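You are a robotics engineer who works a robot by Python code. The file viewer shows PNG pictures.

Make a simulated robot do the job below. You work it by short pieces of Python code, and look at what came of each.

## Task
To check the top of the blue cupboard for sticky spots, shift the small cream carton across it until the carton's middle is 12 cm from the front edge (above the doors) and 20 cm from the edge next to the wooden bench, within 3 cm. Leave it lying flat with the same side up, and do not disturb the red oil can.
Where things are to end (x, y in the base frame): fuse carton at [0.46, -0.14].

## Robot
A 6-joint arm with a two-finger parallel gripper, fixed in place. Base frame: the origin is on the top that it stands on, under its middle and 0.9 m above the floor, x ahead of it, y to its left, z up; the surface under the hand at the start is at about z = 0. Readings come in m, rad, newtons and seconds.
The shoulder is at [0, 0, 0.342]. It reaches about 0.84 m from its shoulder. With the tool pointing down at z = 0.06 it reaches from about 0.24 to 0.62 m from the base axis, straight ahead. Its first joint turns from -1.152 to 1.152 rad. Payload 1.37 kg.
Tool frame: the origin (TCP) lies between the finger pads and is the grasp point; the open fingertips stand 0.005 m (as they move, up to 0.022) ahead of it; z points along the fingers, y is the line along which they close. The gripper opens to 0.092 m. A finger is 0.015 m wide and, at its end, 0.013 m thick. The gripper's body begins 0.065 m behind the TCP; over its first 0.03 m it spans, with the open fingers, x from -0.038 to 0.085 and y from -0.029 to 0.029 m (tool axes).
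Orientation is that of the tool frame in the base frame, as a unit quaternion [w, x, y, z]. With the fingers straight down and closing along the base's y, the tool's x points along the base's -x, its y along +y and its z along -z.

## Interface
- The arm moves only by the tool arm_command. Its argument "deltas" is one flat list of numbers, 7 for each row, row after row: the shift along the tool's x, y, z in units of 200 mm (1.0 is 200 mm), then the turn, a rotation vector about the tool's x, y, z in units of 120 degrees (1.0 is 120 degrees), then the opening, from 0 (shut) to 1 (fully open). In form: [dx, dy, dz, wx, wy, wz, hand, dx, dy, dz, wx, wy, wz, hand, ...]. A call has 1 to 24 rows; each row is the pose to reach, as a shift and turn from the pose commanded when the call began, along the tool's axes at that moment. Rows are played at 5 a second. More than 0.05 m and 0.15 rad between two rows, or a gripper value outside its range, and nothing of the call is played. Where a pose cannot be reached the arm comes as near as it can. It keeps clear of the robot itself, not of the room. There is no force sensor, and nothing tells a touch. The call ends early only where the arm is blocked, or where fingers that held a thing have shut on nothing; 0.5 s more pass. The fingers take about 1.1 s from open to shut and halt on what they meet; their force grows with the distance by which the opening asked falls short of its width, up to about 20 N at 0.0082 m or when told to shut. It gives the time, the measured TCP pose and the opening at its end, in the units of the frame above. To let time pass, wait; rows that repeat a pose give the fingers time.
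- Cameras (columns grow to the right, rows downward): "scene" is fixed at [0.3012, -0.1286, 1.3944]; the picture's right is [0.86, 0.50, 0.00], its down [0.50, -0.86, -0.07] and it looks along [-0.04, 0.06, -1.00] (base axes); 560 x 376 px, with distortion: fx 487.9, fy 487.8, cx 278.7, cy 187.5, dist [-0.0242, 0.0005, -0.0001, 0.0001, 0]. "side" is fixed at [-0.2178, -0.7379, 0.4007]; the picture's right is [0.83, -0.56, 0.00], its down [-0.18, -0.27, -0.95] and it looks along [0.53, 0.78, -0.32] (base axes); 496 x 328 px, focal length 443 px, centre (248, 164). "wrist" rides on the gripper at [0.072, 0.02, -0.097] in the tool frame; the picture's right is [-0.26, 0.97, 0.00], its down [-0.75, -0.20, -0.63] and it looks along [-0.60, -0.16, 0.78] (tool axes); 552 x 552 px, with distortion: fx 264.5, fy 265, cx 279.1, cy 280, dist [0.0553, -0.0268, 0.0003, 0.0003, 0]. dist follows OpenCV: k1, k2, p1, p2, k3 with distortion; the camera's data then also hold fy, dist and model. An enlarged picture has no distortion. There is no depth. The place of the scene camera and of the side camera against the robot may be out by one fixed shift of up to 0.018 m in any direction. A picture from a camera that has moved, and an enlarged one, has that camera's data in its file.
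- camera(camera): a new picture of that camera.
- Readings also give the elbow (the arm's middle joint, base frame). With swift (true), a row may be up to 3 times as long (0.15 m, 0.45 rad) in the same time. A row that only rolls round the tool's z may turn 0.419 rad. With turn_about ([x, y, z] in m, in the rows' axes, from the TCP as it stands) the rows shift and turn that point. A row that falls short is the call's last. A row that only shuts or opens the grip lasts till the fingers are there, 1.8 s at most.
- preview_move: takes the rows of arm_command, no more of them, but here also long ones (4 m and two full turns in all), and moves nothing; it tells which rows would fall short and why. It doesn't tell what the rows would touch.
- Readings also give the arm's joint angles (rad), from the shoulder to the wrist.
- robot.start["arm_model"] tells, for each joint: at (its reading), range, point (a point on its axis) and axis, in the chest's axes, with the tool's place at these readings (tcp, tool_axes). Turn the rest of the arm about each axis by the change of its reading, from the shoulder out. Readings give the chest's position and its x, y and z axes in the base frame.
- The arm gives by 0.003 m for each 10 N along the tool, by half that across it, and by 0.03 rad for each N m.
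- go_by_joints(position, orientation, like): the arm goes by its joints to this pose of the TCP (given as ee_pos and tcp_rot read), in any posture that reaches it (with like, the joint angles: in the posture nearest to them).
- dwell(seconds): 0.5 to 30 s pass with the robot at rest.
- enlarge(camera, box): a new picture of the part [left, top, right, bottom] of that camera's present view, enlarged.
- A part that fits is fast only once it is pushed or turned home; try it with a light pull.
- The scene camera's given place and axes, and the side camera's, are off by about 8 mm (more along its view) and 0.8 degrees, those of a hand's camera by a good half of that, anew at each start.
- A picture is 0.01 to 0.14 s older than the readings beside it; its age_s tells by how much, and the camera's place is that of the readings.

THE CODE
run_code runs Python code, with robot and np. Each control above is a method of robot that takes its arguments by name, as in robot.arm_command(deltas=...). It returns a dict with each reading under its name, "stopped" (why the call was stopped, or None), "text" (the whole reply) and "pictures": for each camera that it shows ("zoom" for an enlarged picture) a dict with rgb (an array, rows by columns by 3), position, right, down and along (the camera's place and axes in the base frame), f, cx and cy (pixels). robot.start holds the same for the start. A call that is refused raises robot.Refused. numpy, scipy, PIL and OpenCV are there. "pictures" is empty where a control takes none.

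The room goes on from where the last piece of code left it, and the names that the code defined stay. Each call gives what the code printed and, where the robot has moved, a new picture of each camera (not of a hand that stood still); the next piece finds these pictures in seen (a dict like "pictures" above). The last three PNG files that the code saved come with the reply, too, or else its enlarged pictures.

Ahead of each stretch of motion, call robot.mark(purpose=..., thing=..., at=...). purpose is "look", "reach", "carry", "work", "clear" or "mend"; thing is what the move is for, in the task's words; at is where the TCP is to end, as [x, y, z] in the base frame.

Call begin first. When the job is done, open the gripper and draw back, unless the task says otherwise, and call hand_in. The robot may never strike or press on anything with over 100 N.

Request:
begin()

```text
The code runs in /workdir/runs/start0.
time: 0.0
ee_pos: [0.3386, -0.1496, 0.2159]
tcp_rot: [0.0, 0.001, 1.0, 0.0]
finger_gap: 0.092
joint angles: [0.415, 0.518, 0.0, 2.101, 0.0, 0.522, -0.415]
elbow: [0.1857, -0.0821, 0.6385]
chest position: [0.0006, 0.0002, 0.3413]
chest axes: [[1.0, 0.0, 0.0], [0.0, 1.0, 0.0], [0.0, 0.0, 1.0]]
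at 0 s; pictures: scene, wrist, side
```

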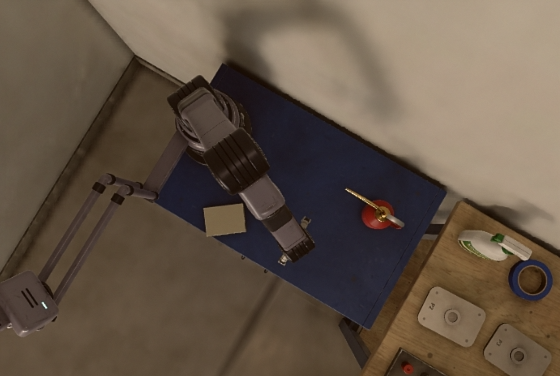

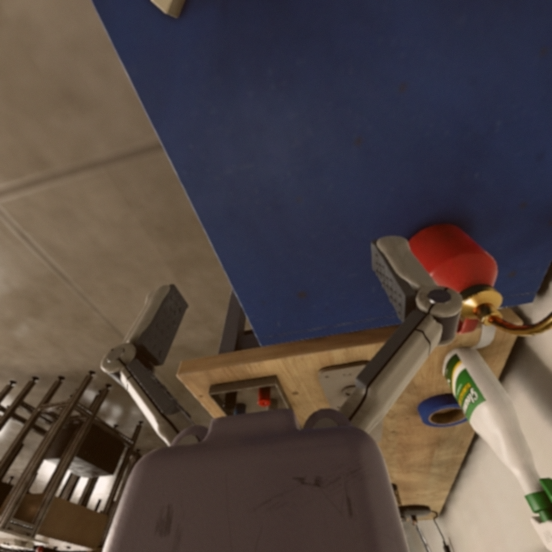

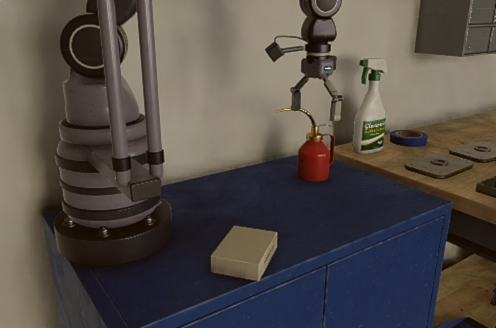

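```python
print(robot.start.keys())
print(robot.start['arm_model'])
for k,v in robot.start['pictures'].items():
    print(k,{a:b for a,b in v.items() if a!='rgb'})
from PIL import Image
z1=robot.enlarge(camera='scene',box=[180,180,280,260])
z2=robot.enlarge(camera='side',box=[195,210,295,290])
for i,z in enumerate([z1,z2]):
    p=z['pictures']['zoom']; print({a:b for a,b in p.items() if a!='rgb'},p['rgb'].shape)
    Image.fromarray(p['rgb']).save(f'z{i}.png')
```

```text
dict_keys(['stopped', 'text', 'time', 'ee_pos', 'tcp_rot', 'finger_gap', 'joint angles', 'elbow', 'chest position', 'chest axes', 'pictures', 'arm_model'])
{'at': [0.41574, 0.51766, 0.0, 2.10173, -0.00017, 0.52203, -0.41574], 'range': [[-1.11701, 1.11701], [-1.46608, 2.05949], [0.0, 0.0], [0.03491, 2.56563], [-2.86234, 2.86234], [-2.00713, 2.00713], [-3.00197, 3.00197]], 'point': [[0.0, 0.0, -0.122], [0.0, 0.0, 0.0], [0.0487, -0.0215, 0.0934], [0.1865, -0.0823, 0.2964], [0.2518, -0.1112, 0.2335], [0.3391, -0.1497, 0.0675], [0.3391, -0.1497, -0.0005]], 'axis': [[0.0, 0.0, -1.0], [0.4039, 0.9148, 0.0], [0.0, 0.0, 0.0], [0.4039, 0.9148, 0.0], [0.4562, -0.2014, -0.8668], [0.4038, 0.9148, 0.0], [0.0, -0.0001, -1.0]], 'slides': [False, False, False, False, False, False, False], 'tcp': [0.3391, -0.1498, -0.1265], 'tool_axes': [[-1.0, 0.0, 0.0], [0.0, 1.0, -0.0001], [0.0, -0.0001, -1.0]]}
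scene {'position': array([ 0.3012, -0.1286,  1.3944]), 'right': array([0.8639, 0.5036, 0.    ]), 'down': array([ 0.5024, -0.8617, -0.0708]), 'along': array([-0.0357,  0.0612, -0.9975]), 'f': 487.9, 'cx': 278.7, 'cy': 187.5, 'fy': 487.8, 'dist': array([-0.0242,  0.0005, -0.0001,  0.0001,  0.    ]), 'model': 'radial', 'age_s': 0.083}
wrist {'position': array([ 0.2676, -0.1307,  0.3125]), 'right': array([2.621e-01, 9.651e-01, 2.000e-04]), 'down': array([ 0.7527, -0.2046,  0.6258]), 'along': array([ 0.6039, -0.1638, -0.78  ]), 'f': 264.5, 'cx': 279.1, 'cy': 280.0, 'fy': 265.0, 'dist': array([ 0.0553, -0.0268,  0.0003,  0.0003,  0.    ]), 'model': 'radial', 'age_s': 0.094}
side {'position': array([-0.2178, -0.7379,  0.4007]), 'right': array([ 0.8251, -0.5649,  0.    ]), 'down': array([-0.1817, -0.2654, -0.9469]), 'along': array([ 0.5349,  0.7813, -0.3216]), 'f': 443.4, 'cx': 248.0, 'cy': 164.0, 'age_s': 0.077}
{'position': array([ 0.3012, -0.1286,  1.3944]), 'right': array([0.8639, 0.5036, 0.    ]), 'down': array([ 0.5024, -0.8617, -0.0708]), 'along': array([-0.0357,  0.0612, -0.9975]), 'f': 2286.1, 'cx': 508.6, 'cy': 34.9, 'age_s': 0.083} (375, 560, 3)
{'position': array([-0.2178, -0.7379,  0.4007]), 'right': array([ 0.8251, -0.5649,  0.    ]), 'down': array([-0.1817, -0.2654, -0.9469]), 'along': array([ 0.5349,  0.7813, -0.3216]), 'f': 1817.8, 'cx': 260.3, 'cy': -188.6, 'age_s': 0.077} (328, 496, 3)
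at 0 s; pictures: z0.png, z1.png
```

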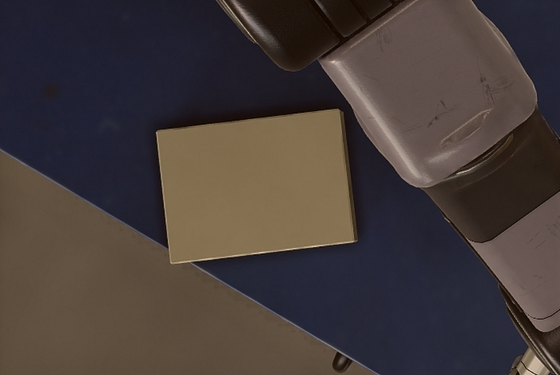

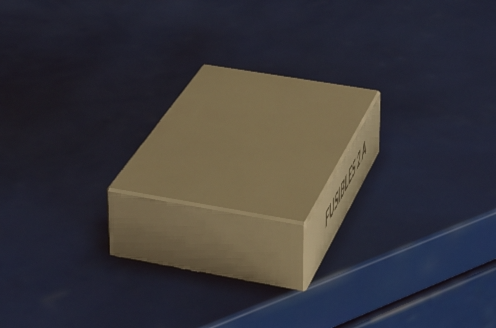

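```python
import cv2
P0=robot.start['pictures']
Z1=z1['pictures']['zoom'];Z2=z2['pictures']['zoom']
def ray(p,u,v):
    K=np.array([[p['f'],0,p['cx']],[0,p.get('fy',p['f']),p['cy']],[0,0,1]])
    d=p.get('dist',None)
    if d is not None:
        xy=cv2.undistortPoints(np.array([[[u,v]]],float),K,np.array(d,float))[0,0]
    else: xy=[(u-p['cx'])/p['f'],(v-p['cy'])/p['f']]
    r=xy[0]*p['right']+xy[1]*p['down']+p['along']
    return np.array(p['position']),r/np.linalg.norm(r)
def onz(p,u,v,z=0):
    o,r=ray(p,u,v); return o+r*(z-o[2])/r[2]
def tri(*obs):
    A=np.zeros((3,3));b=np.zeros(3);rs=[]
    for p,u,v in obs:
        o,r=ray(p,u,v);M=np.eye(3)-np.outer(r,r);A+=M;b+=M@o;rs.append((o,M))
    x=np.linalg.solve(A,b);return x,[np.linalg.norm(M@(x-o)) for o,M in rs]
def proj(p,X):
    X=np.array(X,float)-p['position'];c=np.array([X@p['right'],X@p['down'],X@p['along']])
    K=np.array([[p['f'],0,p['cx']],[0,p.get('fy',p['f']),p['cy']],[0,0,1]])
    return cv2.projectPoints(c.reshape(1,3),np.zeros(3),np.zeros(3),K,np.array(p.get('dist',np.zeros(5)),float))[0][0,0]
np.set_printoptions(precision=4,suppress=True)
sc=[(156.5,130.5),(339.5,109),(353.5,241.5),(170,263.5)]
sd=[(108,188.5),(205,65.5),(380,91),(303.5,222.5)]
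for a,b in zip(sc,sd): print(tri((Z1,*a),(Z2,*b)), onz(Z1,*a,0.03), onz(Z2,*b,0.03))
for b in [(110,254),(304,291),(379.5,151)]: print(onz(Z2,*b,0))
print('cupboard')
for a in [(157,202),(369,329),(446,189),(223,63)]: print(onz(P0['scene'],*a))
for a in [(451,203),(147,328),(42,212)]: print(onz(P0['side'],*a))
for a in [(93,0),(260,346),(532,302),(176,18),(166,13)]: print(onz(P0['wrist'],*a))
z3=robot.enlarge(camera='scene',box=[320,160,470,340])
z4=robot.enlarge(camera='side',box=[260,40,470,230])
z5=robot.enlarge(camera='wrist',box=[80,0,220,140])
for i,z in enumerate([z3,z4,z5]):
    p=z['pictures']['zoom']
    Image.fromarray(p['rgb']).save(f'z{i}.png')
```

```text
(array([ 0.0926, -0.1952,  0.0333]), [np.float64(0.008877596726693771), np.float64(0.008877596726693731)]) [ 0.0997 -0.2001  0.03  ] [ 0.0885 -0.1843  0.03  ]
(array([ 0.1803, -0.1289,  0.034 ]), [np.float64(0.009046716922861325), np.float64(0.009046716922861317)]) [ 0.1875 -0.134   0.03  ] [ 0.1778 -0.1162  0.03  ]
(array([ 0.2284, -0.1922,  0.0346]), [np.float64(0.00837654131460306), np.float64(0.008376541314603057)]) [ 0.2347 -0.1977  0.03  ] [ 0.2275 -0.1799  0.03  ]
(array([ 0.1407, -0.2583,  0.0335]), [np.float64(0.008599694878861357), np.float64(0.008599694878861251)]) [ 0.1472 -0.2638  0.03  ] [ 0.1375 -0.2481  0.03  ]
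[ 0.0888 -0.1839  0.    ]
[ 0.1376 -0.2487  0.    ]
[ 0.2284 -0.1795  0.    ]
cupboard
[-0.0288 -0.2545  0.    ]
[ 0.6721 -0.2601  0.    ]
[0.6686 0.1952 0.    ]
[-0.0732  0.1902  0.    ]
[ 0.6696 -0.2437  0.    ]
[-0.0509 -0.2537  0.    ]
[-0.0932  0.2211  0.    ]
[ 0.1895 -0.2658  0.    ]
[ 0.6537 -0.2728  0.    ]
[0.6566 0.1764 0.    ]
[ 0.2179 -0.206   0.    ]
[ 0.213  -0.2125  0.    ]
at 0 s; pictures: z0.png, z1.png, z2.png
```

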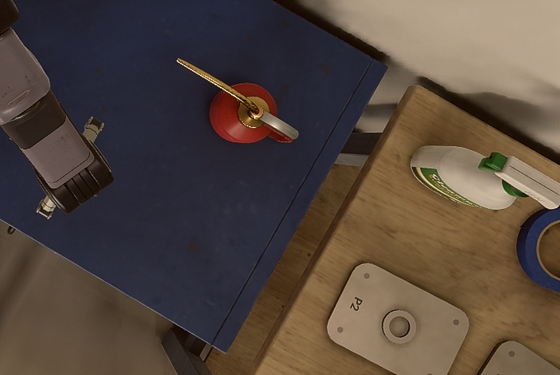

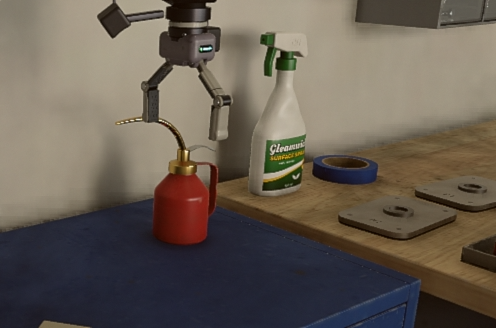

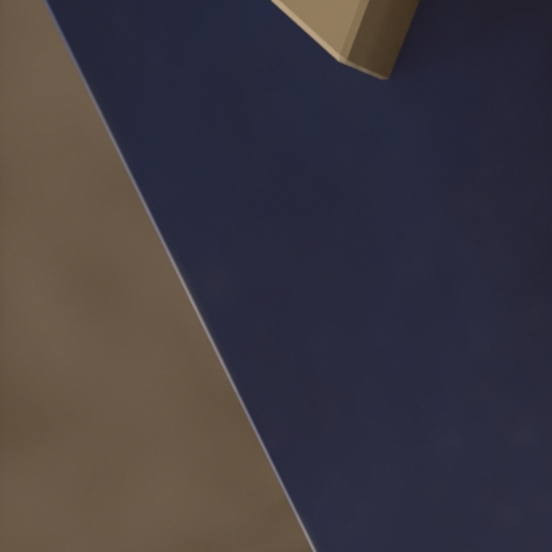

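```python
z6=robot.enlarge(camera='scene',box=[80,110,260,230])
z7=robot.enlarge(camera='side',box=[40,110,280,270])
z8=robot.enlarge(camera='side',box=[230,0,410,130])
for i,z in enumerate([z6,z7,z8]):
    p=z['pictures']['zoom']
    im=Image.fromarray(np.clip((p['rgb']/255.)**0.7*255,0,255).astype('uint8')); im.resize((im.width*2,im.height*2),Image.LANCZOS).save(f'z{i}.png')
```

```text
at 0 s; pictures: z0.png, z1.png, z2.png
```

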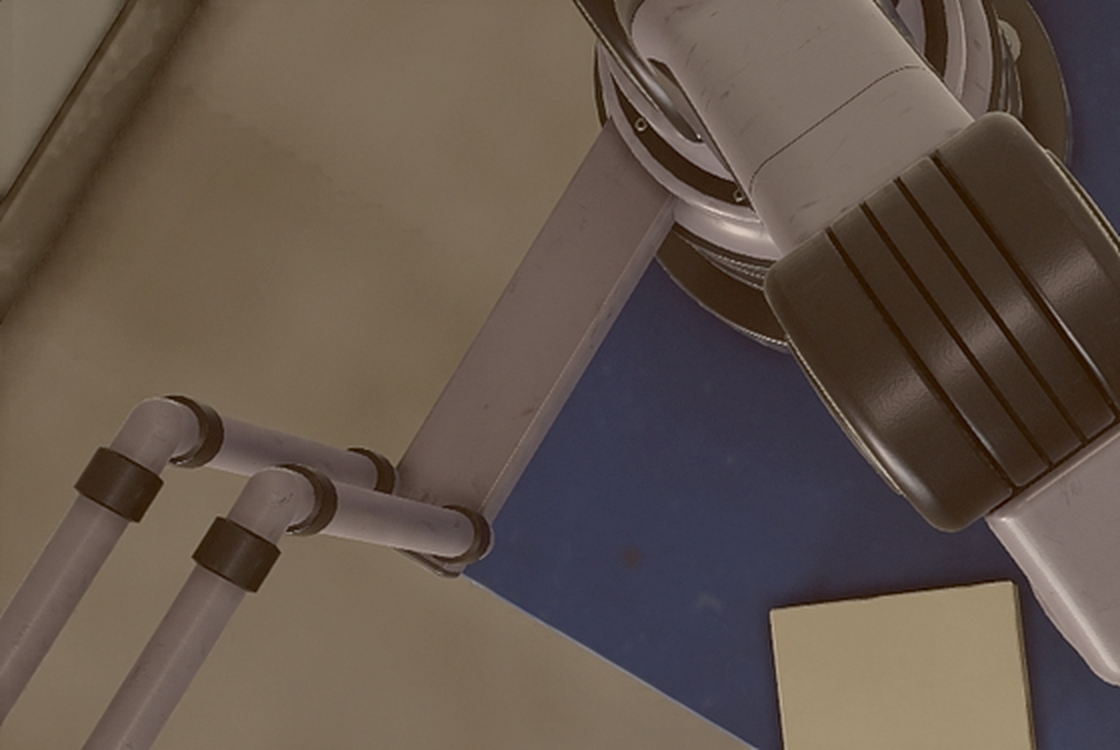

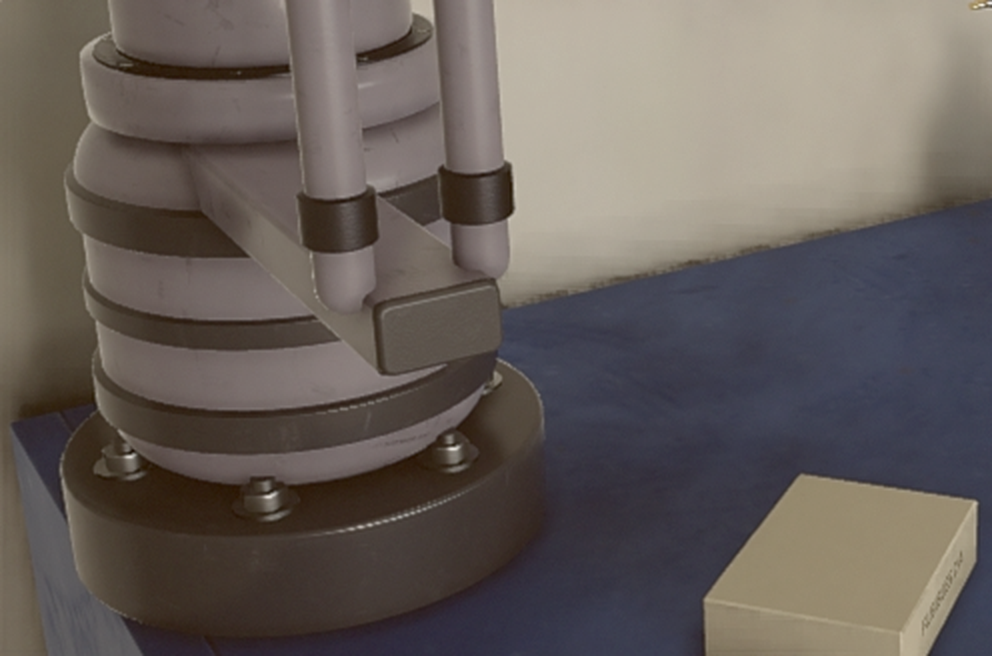

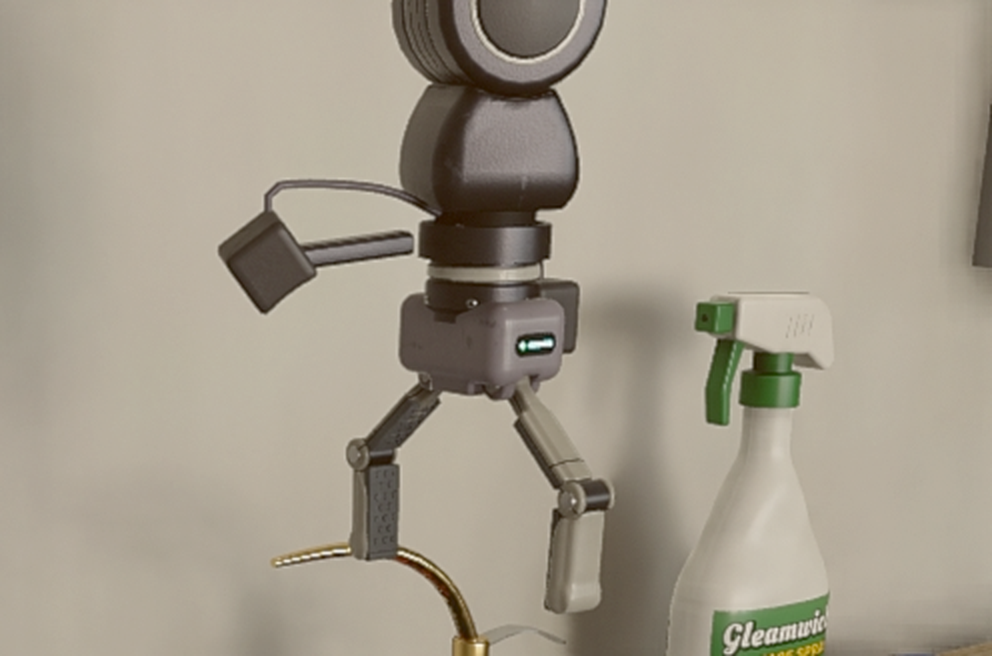

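```python
from scipy.spatial.transform import Rotation as R, Slerp
Z6=z6['pictures']['zoom'];Z7=z7['pictures']['zoom'];Z8=z8['pictures']['zoom']
print('collar',tri((Z6,462/2,535/2),(Z7,476/2,190/2)))
print('end',tri((Z6,455/2,575/2),(Z7,498/2,283/2)))
print('cam in Z8',proj(Z8,P0['wrist']['position'])*2, 'tips',proj(Z8,[0.3386,-0.1496+0.0525,0.211])*2,proj(Z8,[0.3386,-0.1496-0.0525,0.211])*2)
def Rq(q): return R.from_quat([q[1],q[2],q[3],q[0]])
Rdown=R.from_matrix(np.diag([-1,1,-1.]))
def ori(yaw,lean=0):
    # lean>0: top of the hand leans ahead in the heading
    return R.from_euler('z',yaw,degrees=True)*R.from_euler('y',lean,degrees=True)*Rdown
cur_p=np.array(robot.start['ee_pos']);cur_R=Rq(robot.start['tcp_rot'])
def rows(poses,p0=None,R0=None):
    p0=cur_p if p0 is None else p0;R0=cur_R if R0 is None else R0
    out=[]
    for p,r,g in poses:
        out+=list(R0.inv().apply(np.array(p)-p0)/0.2)+list((R0.inv()*r).as_rotvec()/np.radians(120))+[g]
    return [float(x) for x in out]
c0=np.array([0.154,-0.204]);h=np.radians(37);u=np.array([np.cos(h),np.sin(h)])
s=c0-0.076*u;print(s)
for lean in [0,5,10,15]:
    r=robot.preview_move(deltas=rows([([*s,0.08],ori(37,lean),0.45),([*s,0.028],ori(37,lean),0.45)]))
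    print(lean,r['text'])
r=robot.preview_move(deltas=rows([([*c0,0.08],ori(37),1),([*c0,0.02],ori(37),1)]));print('grasp',r['text'])
```

```text
collar (array([ 0.0009, -0.2213,  0.2232]), [np.float64(0.009510114515874751), np.float64(0.00951011451587478)])
end (array([-0.0002, -0.2381,  0.1972]), [np.float64(0.010072720293449935), np.float64(0.01007272029344997)])
cam in Z8 [301.3307 340.9447] tips [385.4229 589.2501] [582.8519 644.3115]
[ 0.0933 -0.2497]
0 would fall short: row 1, 2 (row 1: joint 1 at its end (1 is at the shoulder); short by 0.029 m and 0.052 rad; no clear posture reaches the last pose from here; it does with the tool turned by [-0.262, 0.035, 0.0] rad about the base axes)
5 would fall short: row 1, 2 (row 1: joint 1 at its end (1 is at the shoulder); short by 0.012 m and 0.017 rad; no clear posture reaches the last pose from here; it does with the tool turned by [-0.262, 0.035, 0.017] rad about the base axes)
10 every row is in reach
15 every row is in reach
grasp every row is in reach
at 0 s; pictures: scene, wrist, side
```

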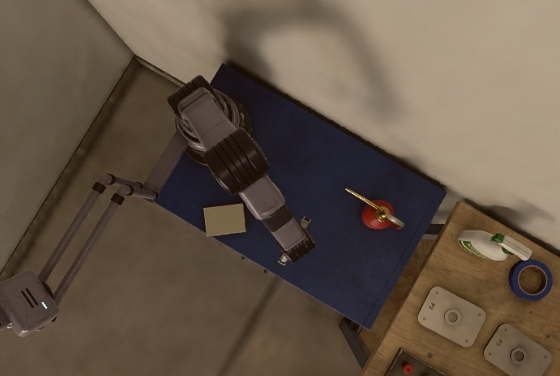

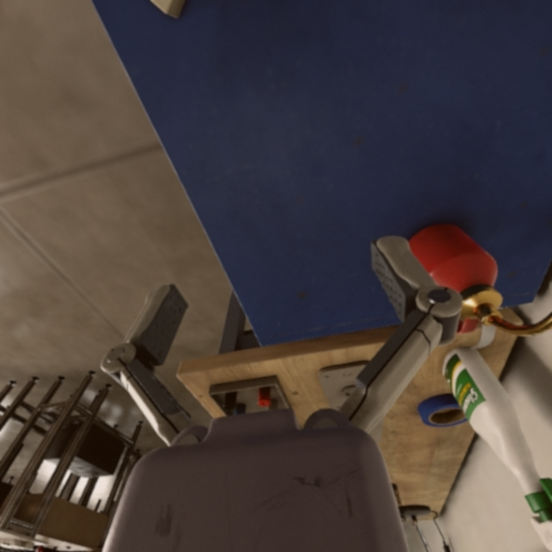

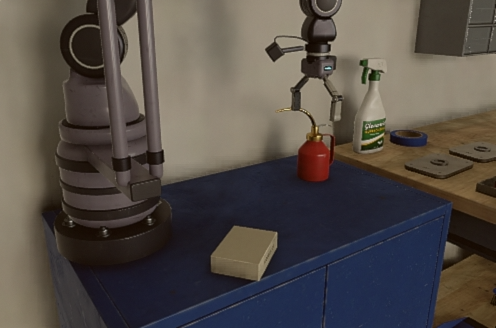

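```python
LEAN=18;G=0.042/0.092
def ease(n):
    t=np.arange(1,n+1)/n; return 0.5-0.5*np.cos(np.pi*t)
def play(poses,preview=True):
    global cur_p,cur_R
    d=rows(poses)
    if preview:
        t=robot.preview_move(deltas=d)['text']
        if 'every row is in reach' not in t: print(t); return None
    r=robot.arm_command(deltas=d)
    cur_p=np.array(poses[-1][0]);cur_R=poses[-1][1]
    print(r['text']);return r
w=np.array([*(c0-0.052*u),0.082])
sl=Slerp([0,1],R.concatenate([cur_R,ori(37,LEAN)]))
poses=[(cur_p+(w-cur_p)*e,sl(e),1+(G-1)*min(1,(i+1)/8)) for i,e in enumerate(ease(12))]
robot.mark(purpose='reach',thing='small cream carton',at=[float(s[0]),float(s[1]),0.028])
r1=play(poses)
```

```text
time: 2.9
ee_pos: [0.1127, -0.2374, 0.0826]
tcp_rot: [-0.146, -0.313, 0.937, -0.05]
finger_gap: 0.0419
joint angles: [0.895, 0.878, 0.0, 2.51, -2.208, 0.391, 0.707]
elbow: [0.1848, -0.2317, 0.5447]
joints allow a turn about the tool's z of: [2.269, -3.665]
chest position: [0.0006, 0.0002, 0.3413]
chest axes: [[1.0, 0.0, 0.0], [0.0, 1.0, 0.0], [0.0, 0.0, 1.0]]
at 3 s; pictures: scene, wrist, side
```

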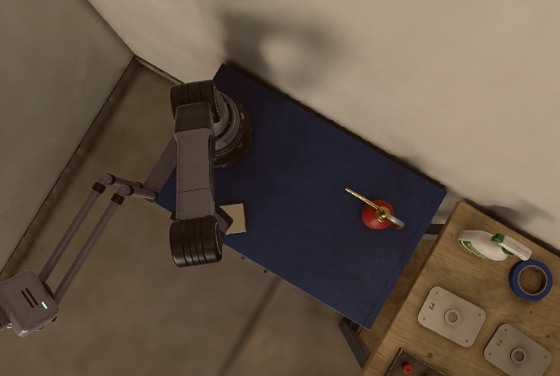

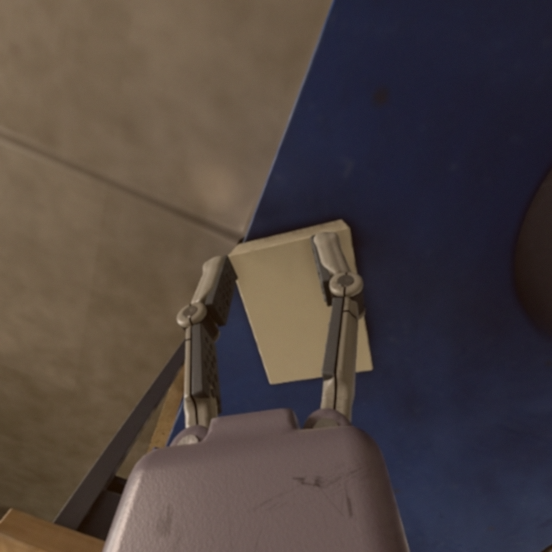

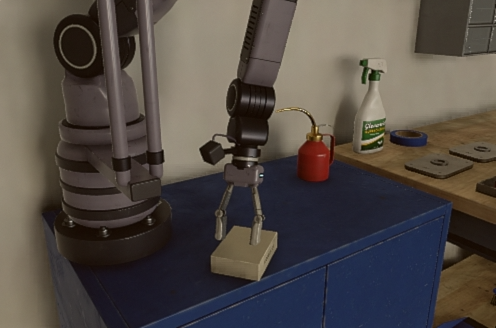

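```python
W1=seen['wrist']
za=robot.enlarge(camera='wrist',box=[170,190,390,410]);ZA=za['pictures']['zoom']
zb=robot.enlarge(camera='side',box=[150,170,330,290]);ZB=zb['pictures']['zoom']
for i,p in enumerate([ZA,ZB]):
    im=Image.fromarray(np.clip((p['rgb']/255.)**0.8*255,0,255).astype('uint8')); im.resize((im.width*2,im.height*2),Image.LANCZOS).save(f'y{i}.png')
for a in [(350,227),(372,370),(270,384),(229,256)]: print(onz(W1,*a,0.03))
for a in [(342,219),(238,243)]: print(onz(W1,*a,0.0))
Rm=Rq(r1['tcp_rot']);pm=np.array(r1['ee_pos'])
for sy in (1,-1):
    X=pm+Rm.apply([0.0075,sy*0.021,0.019]);print(X,proj(ZA,X)*2,proj(ZB,X)*2)
```

```text
[ 0.0872 -0.2047  0.03  ]
[ 0.1754 -0.1399  0.03  ]
[ 0.223  -0.2036  0.03  ]
[ 0.1355 -0.2683  0.03  ]
[ 0.0872 -0.2056  0.    ]
[ 0.1343 -0.2696  0.    ]
[ 0.0898 -0.2284  0.0667] [730.9997 181.8766] [416.6693 419.8831]
[ 0.115  -0.262   0.0668] [321.2127 280.028 ] [561.0448 444.2443]
at 3 s; pictures: y0.png, y1.png
```

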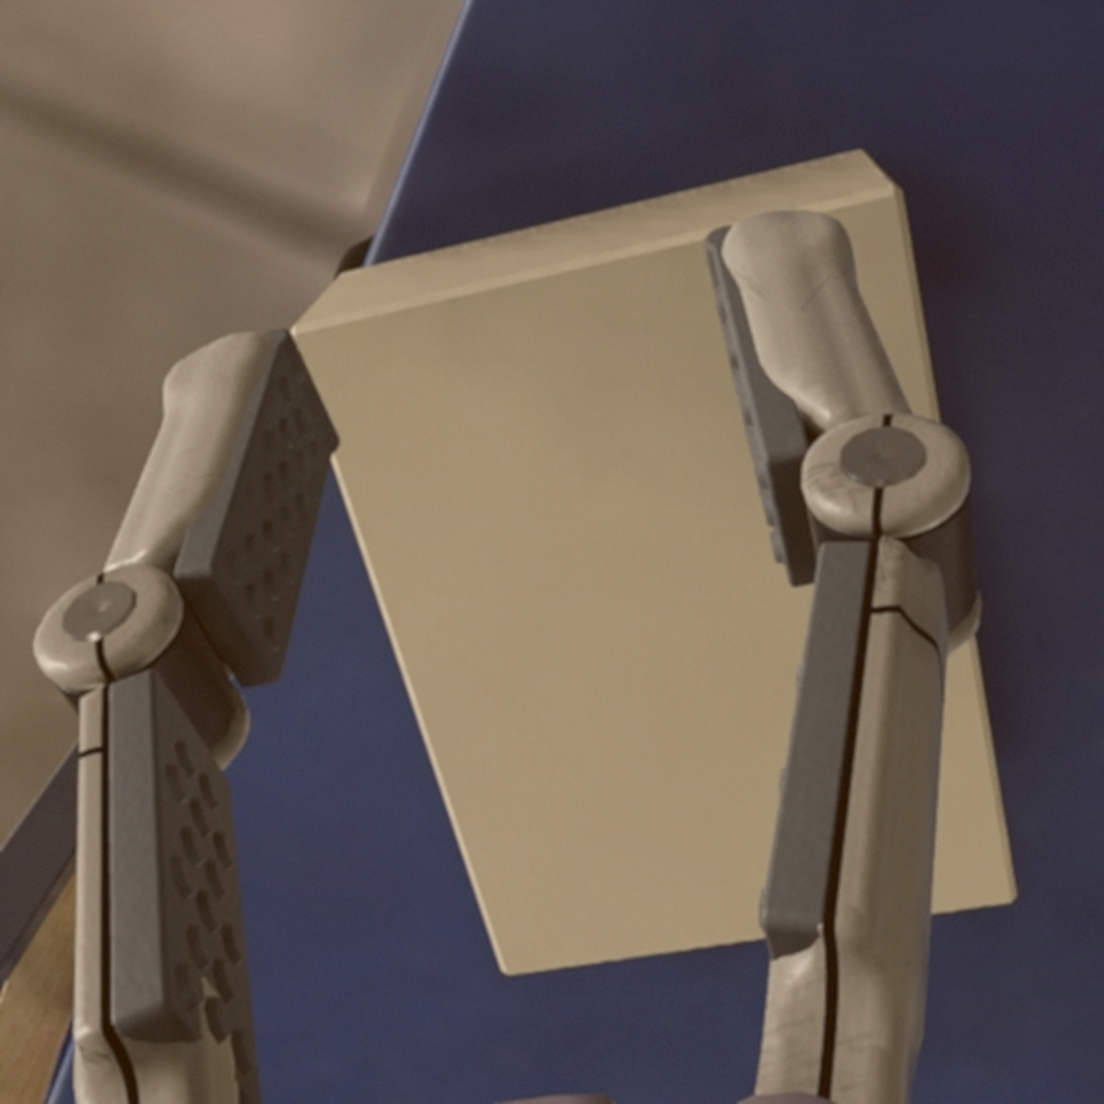

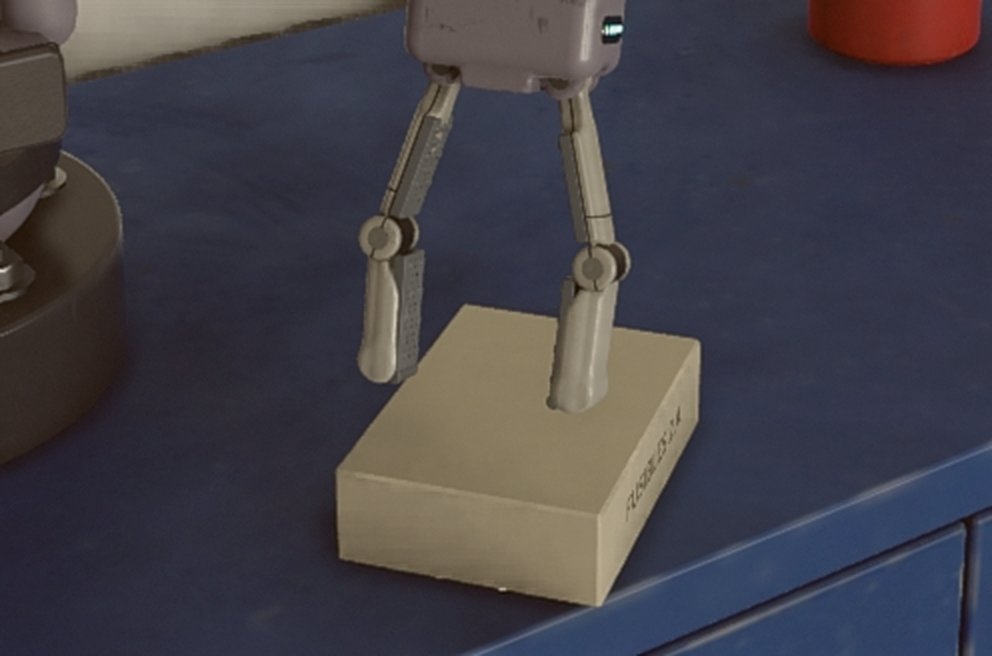

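```python
from scipy.optimize import least_squares
c0=np.array([0.151,-0.2033]);H0=36.6;goal=np.array([0.46,-0.14])
OFF=0.0635;ZP=0.028
def mkpath(c,H,goal,slip=4,turn=0.13):
    def f(x,n=400):
        L,He=x;ss=np.linspace(0,L,n);t=np.clip(ss/turn,0,1);hd=H+(He-H)*(t*0.5+0.5*(3*t*t-2*t**3))
        d=np.radians(hd-slip);xy=c+np.vstack([[0,0],np.cumsum(np.c_[np.cos(d),np.sin(d)][:-1]*np.diff(ss)[:,None],0)])
        return ss,xy,hd
    x=least_squares(lambda x:(f(x)[1][-1]-goal)*100,[0.3,10]).x
    return f(x)
ss,xy,hd=mkpath(c0,H0,goal);print(ss[-1],hd[-1])
def U(a): return np.array([np.cos(np.radians(a)),np.sin(np.radians(a))])
def at(sv):
    c=np.array([np.interp(sv,ss,xy[:,0]),np.interp(sv,ss,xy[:,1])]);a=np.interp(sv,ss,hd)
    return (np.array([*(c-OFF*U(a)),ZP]),ori(a,LEAN),G)
desc=[(np.array([*(c0+a*U(H0)),z]),ori(H0,LEAN),G) for a,z in [(-0.057,0.077),(-0.068,0.065),(-0.074,0.050),(-0.075,0.036),(-0.072,0.029),(-0.066,0.028)]]
SV=[0.004,0.012,0.022,0.034,0.047,0.061,0.075,0.090,0.105,0.120,0.135,0.150,0.165,0.180,0.194,0.206]
pl=desc+[at(v) for v in SV]
M=robot.start['arm_model'];ch=np.array(robot.start['chest position'])
def fk(q):
    p=np.array(M['tcp']);r=R.from_matrix(np.array(M['tool_axes']).T)
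    for i in range(6,-1,-1):
        ax=np.array(M['axis'][i])
        if not ax.any(): continue
        rr=R.from_rotvec(ax/np.linalg.norm(ax)*(q[i]-M['at'][i]));o=np.array(M['point'][i]);p=o+rr.apply(p-o);r=rr*r
    return p+ch,r
q=np.array(r1['joint angles'])
for p,r,g in pl+[at(v) for v in (0.25,ss[-1])]:
    def e(x):
        a,b=fk(x);return np.r_[a-p,0.2*(b*r.inv()).as_rotvec(),x[2]]
    q=least_squares(e,q).x;print(p,q.round(2),'cam',p+r.apply([0.084,0.023,-0.113]))
print(robot.preview_move(deltas=rows(pl))['text'])
```

```text
0.3188614535992782 10.202837931923902
[ 0.1052 -0.2373  0.077 ] [ 0.92  0.9   0.    2.52 -2.26  0.41  0.74] cam [ 0.0554 -0.2456  0.2104]
[ 0.0964 -0.2438  0.065 ] [ 0.97  0.94  0.    2.5  -2.33  0.44  0.77] cam [ 0.0466 -0.2522  0.1984]
[ 0.0916 -0.2474  0.05  ] [ 0.99  1.   -0.    2.48 -2.39  0.47  0.82] cam [ 0.0418 -0.2558  0.1834]
[ 0.0908 -0.248   0.036 ] [ 0.99  1.05  0.    2.46 -2.43  0.49  0.86] cam [ 0.041  -0.2564  0.1694]
[ 0.0932 -0.2462  0.029 ] [ 0.98  1.07  0.    2.45 -2.44  0.5   0.88] cam [ 0.0434 -0.2546  0.1624]
[ 0.098  -0.2427  0.028 ] [ 0.96  1.07 -0.    2.45 -2.44  0.5   0.9 ] cam [ 0.0482 -0.251   0.1614]
[ 0.1031 -0.2386  0.028 ] [ 0.93  1.07 -0.    2.45 -2.42  0.49  0.92] cam [ 0.0532 -0.2466  0.1614]
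[ 0.1092 -0.2334  0.028 ] [ 0.9   1.07  0.    2.45 -2.4   0.47  0.94] cam [ 0.0592 -0.2404  0.1614]
[ 0.1168 -0.2268  0.028 ] [ 0.86  1.07 -0.    2.44 -2.36  0.45  0.98] cam [ 0.0666 -0.2323  0.1614]
[ 0.1259 -0.2188  0.028 ] [ 0.82  1.07 -0.    2.43 -2.31  0.42  1.01] cam [ 0.0755 -0.2222  0.1614]
[ 0.136  -0.2103  0.028 ] [ 0.77  1.07  0.    2.42 -2.24  0.38  1.03] cam [ 0.0855 -0.2111  0.1614]
[ 0.1472 -0.2016  0.028 ] [ 0.72  1.06  0.    2.4  -2.14  0.34  1.04] cam [ 0.0968 -0.1992  0.1614]
[ 0.159  -0.1935  0.028 ] [ 0.68  1.06  0.    2.38 -2.01  0.3   1.01] cam [ 0.1088 -0.188   0.1614]
[ 0.1722 -0.1857  0.028 ] [ 0.63  1.05 -0.    2.35 -1.83  0.26  0.93] cam [ 0.1224 -0.1771  0.1614]
[ 0.1859 -0.1793  0.028 ] [ 0.59  1.05  0.    2.31 -1.6   0.23  0.78] cam [ 0.1367 -0.1678  0.1614]
[ 0.2001 -0.1742  0.028 ] [ 0.56  1.04  0.    2.28 -1.34  0.22  0.6 ] cam [ 0.1514 -0.1606  0.1614]
[ 0.2147 -0.1711  0.028 ] [ 0.53  1.04  0.    2.24 -1.1   0.23  0.4 ] cam [ 0.1664 -0.1564  0.1614]
[ 0.2296 -0.1695  0.028 ] [ 0.5   1.04 -0.    2.19 -0.91  0.25  0.24] cam [ 0.1813 -0.1548  0.1614]
[ 0.2445 -0.1679  0.028 ] [ 0.48  1.04  0.    2.15 -0.76  0.28  0.11] cam [ 0.1962 -0.1532  0.1614]
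[ 0.2595 -0.1663  0.028 ] [ 0.46  1.05  0.    2.1  -0.65  0.31  0.01] cam [ 0.2111 -0.1516  0.1614]
[ 0.2734 -0.1647  0.028 ] [ 0.44  1.05  0.    2.06 -0.56  0.34 -0.06] cam [ 0.225  -0.1501  0.1614]
[ 0.2853 -0.1634  0.028 ] [ 0.42  1.06 -0.    2.02 -0.5   0.37 -0.1 ] cam [ 0.237  -0.1488  0.1614]
[ 0.329  -0.1587  0.028 ] [ 0.37  1.08 -0.    1.87 -0.35  0.49 -0.21] cam [ 0.2807 -0.144   0.1614]
[ 0.3975 -0.1512  0.028 ] [ 0.3   1.15  0.    1.59 -0.22  0.69 -0.28] cam [ 0.3492 -0.1366  0.1614]
every row is in reach
at 3 s; pictures: scene, wrist, side
```

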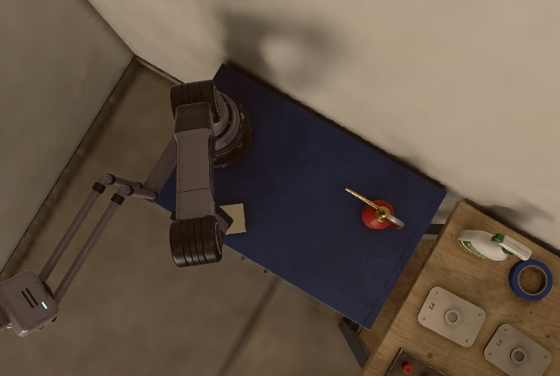

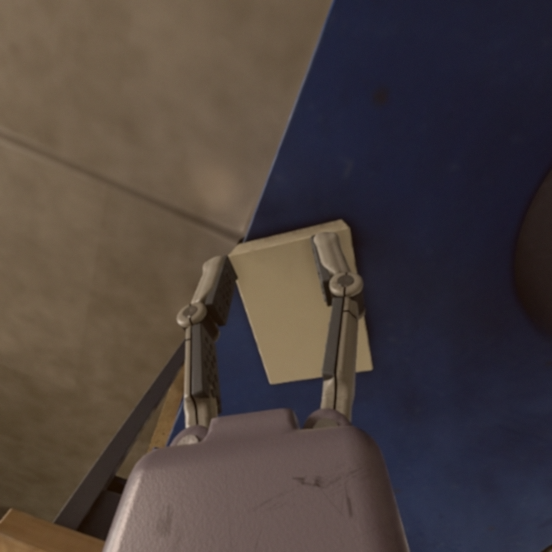

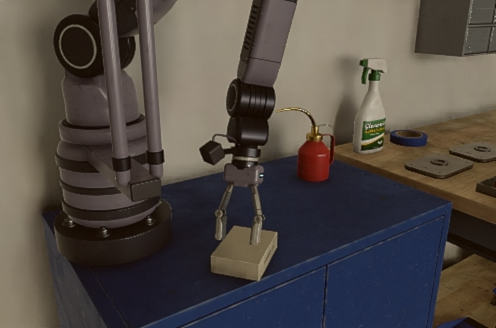

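```python
robot.mark(purpose='reach',thing='small cream carton',at=[float(x) for x in desc[4][0]])
r2=play(desc[:5])
zb=robot.enlarge(camera='side',box=[120,140,330,300]);ZB=zb['pictures']['zoom']
def sv(p,n):
    im=Image.fromarray(np.clip((p['rgb']/255.)**0.8*255,0,255).astype('uint8')); im.resize((im.width*2,im.height*2),Image.LANCZOS).save(n)
sv(ZB,'y0.png')
```

```text
time: 4.3
ee_pos: [0.0949, -0.2472, 0.0283]
tcp_rot: [-0.146, -0.313, 0.937, -0.05]
finger_gap: 0.0419
joint angles: [0.979, 1.072, 0.0, 2.447, -2.45, 0.499, 0.887]
elbow: [0.1835, -0.2747, 0.4844]
joints allow a turn about the tool's z of: [2.094, -3.84]
chest position: [0.0006, 0.0002, 0.3413]
chest axes: [[1.0, 0.0, 0.0], [0.0, 1.0, 0.0], [0.0, 0.0, 1.0]]
at 4 s; pictures: scene, wrist, side, y0.png
```

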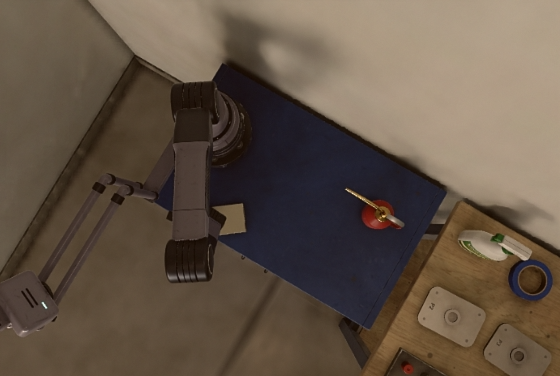

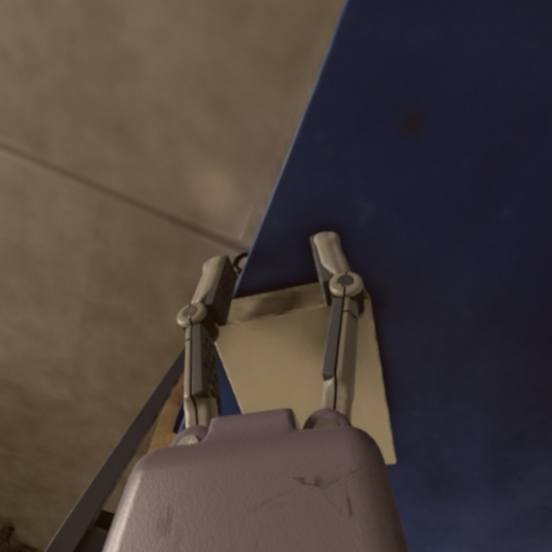

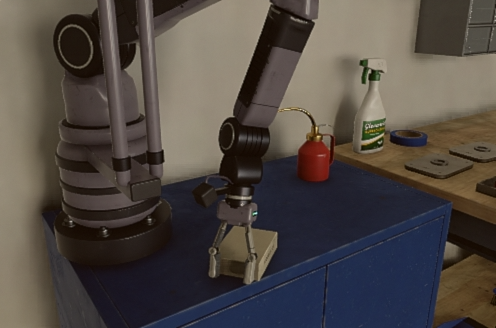

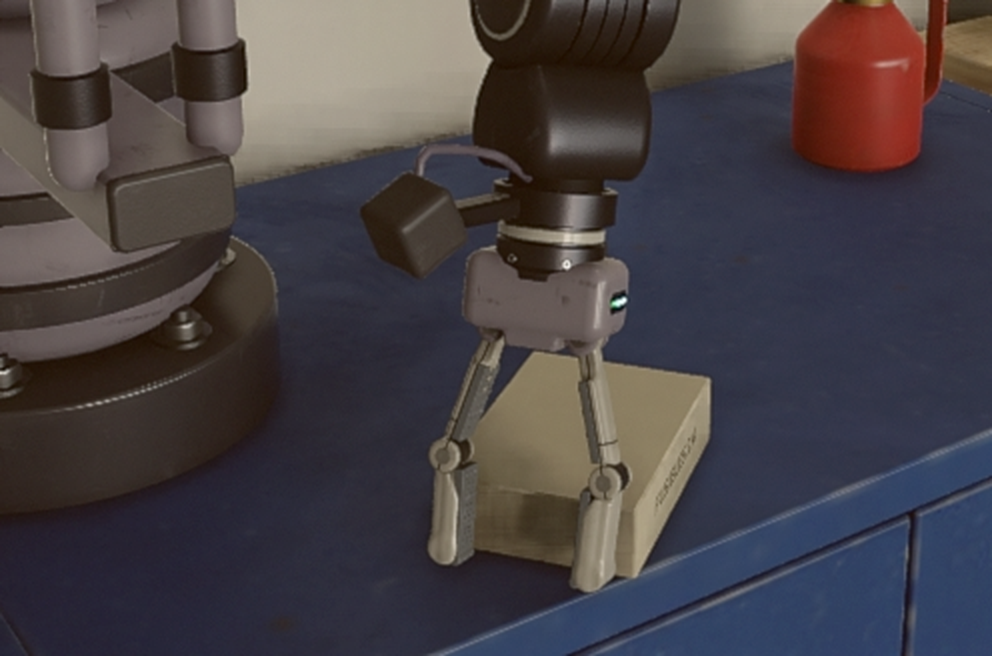

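```python
SV=[0.004,0.013,0.024,0.036,0.049,0.062,0.074,0.086,0.098,0.110,0.122,0.134,0.146,0.159,0.172,0.186,0.200,0.213,0.224,0.232]
robot.mark(purpose='work',thing='small cream carton',at=[float(x) for x in at(ss[-1])[0]])
r3=play([desc[5]]+[at(v) for v in SV])
print('expected centre',np.interp(SV[-1],ss,xy[:,0]),np.interp(SV[-1],ss,xy[:,1]))
zb=robot.enlarge(camera='side',box=[260,140,420,250]);ZB=zb['pictures']['zoom'];sv(ZB,'y0.png')
zc=robot.enlarge(camera='scene',box=[270,190,400,290]);ZC=zc['pictures']['zoom'];sv(ZC,'y1.png')
```

```text
time: 8.9
ee_pos: [0.3132, -0.1601, 0.0254]
tcp_rot: [-0.155, -0.089, 0.984, -0.016]
finger_gap: 0.0424
joint angles: [0.382, 1.073, 0.0, 1.925, -0.405, 0.442, -0.169]
elbow: [0.3061, -0.1223, 0.4866]
joints allow a turn about the tool's z of: [3.142, -2.793]
chest position: [0.0006, 0.0002, 0.3413]
chest axes: [[1.0, 0.0, 0.0], [0.0, 1.0, 0.0], [0.0, 0.0, 1.0]]
expected centre 0.37364706692993915 -0.14938525820515774
at 9 s; pictures: scene, wrist, side, y0.png, y1.png
```

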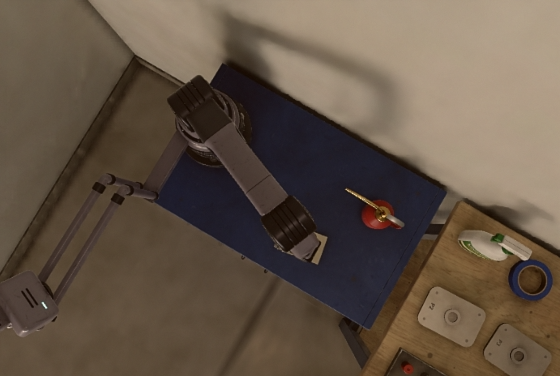

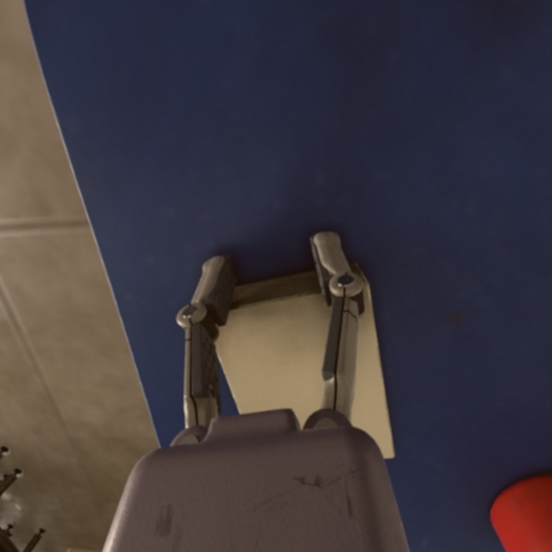

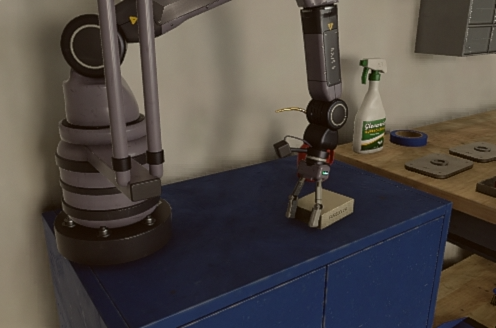

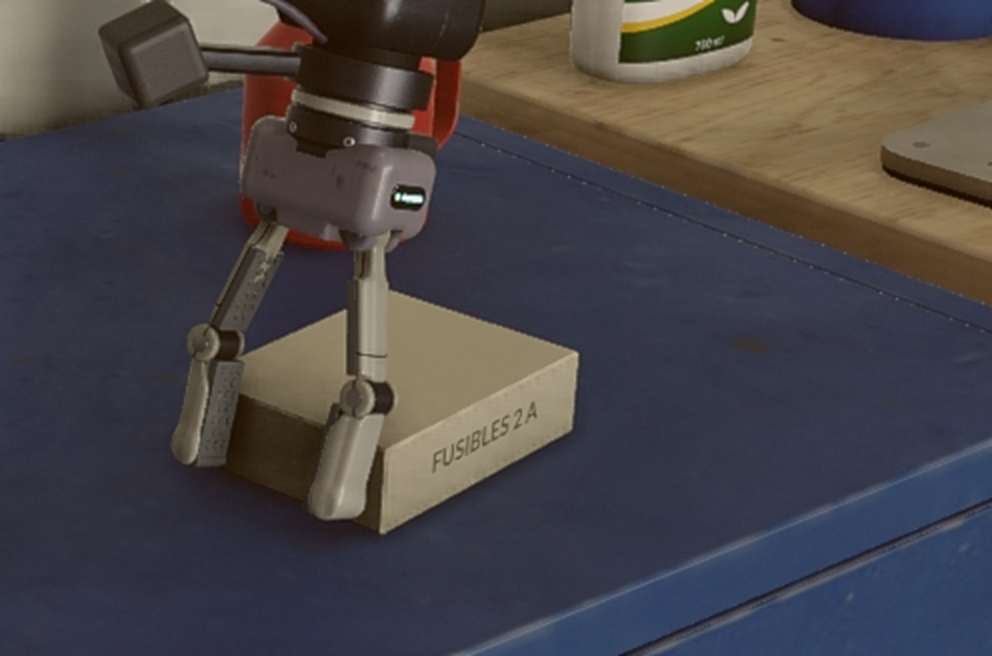

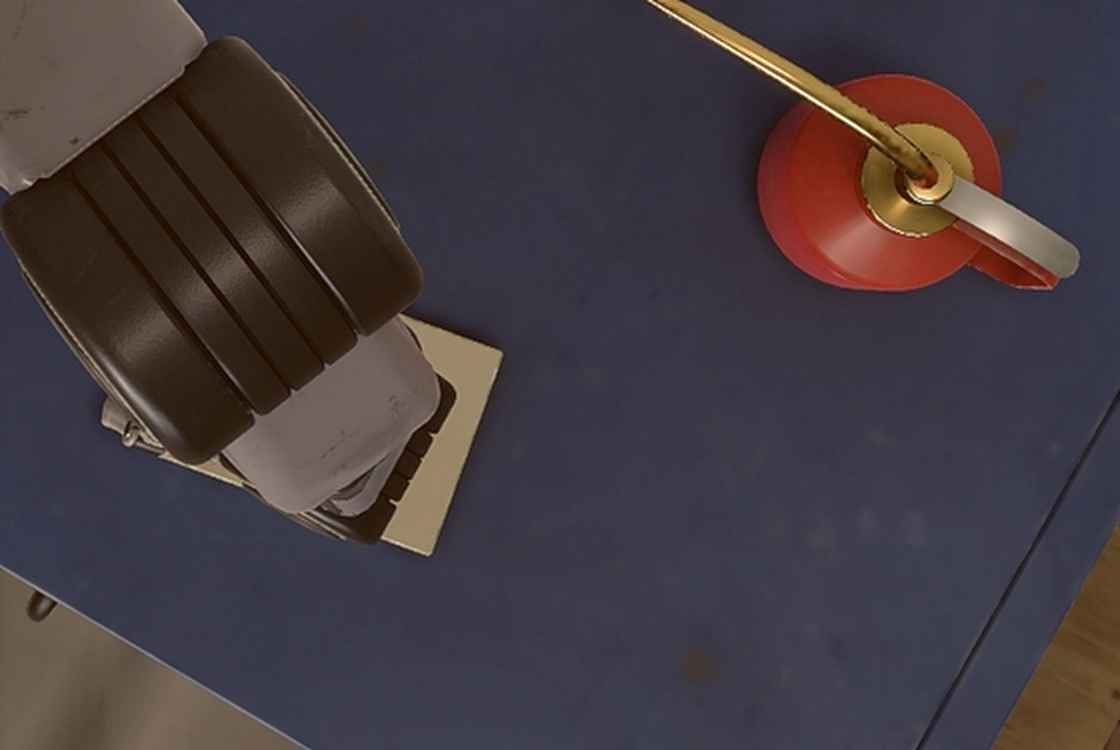

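```python
a=onz(ZC,503/2,352/2,0.03);b=onz(ZC,430/2,555/2,0.03)
v=(a-b)[:2];print('width',np.linalg.norm(v));v/=np.linalg.norm(v);uu=np.array([v[1],-v[0]])
cs=(a+b)[:2]/2-0.055*uu;print('scene centre',cs,np.degrees(np.arctan2(uu[1],uu[0])))
Z3=z3['pictures']['zoom']
F1=onz(ZC,0,566/2)[:2];F2=onz(Z3,227,351)[:2];B2=onz(Z3,388,67)[:2];print(F1,F2,B2)
def dl(p,a,b):
    d=(b-a)/np.linalg.norm(b-a);w=p-a;return abs(d[0]*w[1]-d[1]*w[0])
print('front',dl(cs,F1,F2),'bench side',dl(cs,F2,B2))
W=seen['wrist']
a=onz(W,369,283,0.03);b=onz(W,394,457,0.03);print(a,b,(a+b)[:2]/2-0.04*v)
print('from tcp',np.array(r3['ee_pos'][:2])+OFF*uu, 'cmd',cur_p)
for a in [(25,0),(160,445)]: print(onz(W,*a))
```

```text
width 0.07972447518243884
scene centre [ 0.3923 -0.1447] 10.020592689447863
[ 0.3182 -0.2609] [ 0.6737 -0.2585] [0.6762 0.1889]
front 0.11569396352411981 bench side 0.2820347354253752
[ 0.3169 -0.121   0.03  ] [ 0.4233 -0.1031  0.03  ] [ 0.377  -0.1514]
from tcp [ 0.3757 -0.1491] cmd [ 0.3112 -0.1606  0.028 ]
[ 0.1912 -0.2654  0.    ]
[ 0.4595 -0.267   0.    ]
at 9 s; pictures: none, as the robot has not moved
```

```python
end=cur_p+np.array([0.083,0.007,0.0005])
robot.mark(purpose='work',thing='small cream carton',at=[float(x) for x in end])
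r4=play([(cur_p+(end-cur_p)*e,cur_R,G) for e in [0.08,0.22,0.39,0.56,0.73,0.87,0.96,1.0]])
zc=robot.enlarge(camera='scene',box=[270,200,430,340]);ZC=zc['pictures']['zoom'];sv(ZC,'y1.png')
```

```text
time: 10.7
ee_pos: [0.3958, -0.1525, 0.0283]
tcp_rot: [-0.156, -0.088, 0.984, -0.017]
finger_gap: 0.0424
joint angles: [0.302, 1.147, 0.0, 1.602, -0.234, 0.684, -0.278]
elbow: [0.3238, -0.1002, 0.4625]
joints allow a turn about the tool's z of: [3.316, -2.618]
chest position: [0.0006, 0.0002, 0.3413]
chest axes: [[1.0, 0.0, 0.0], [0.0, 1.0, 0.0], [0.0, 0.0, 1.0]]
at 11 s; pictures: scene, wrist, side, y1.png
```

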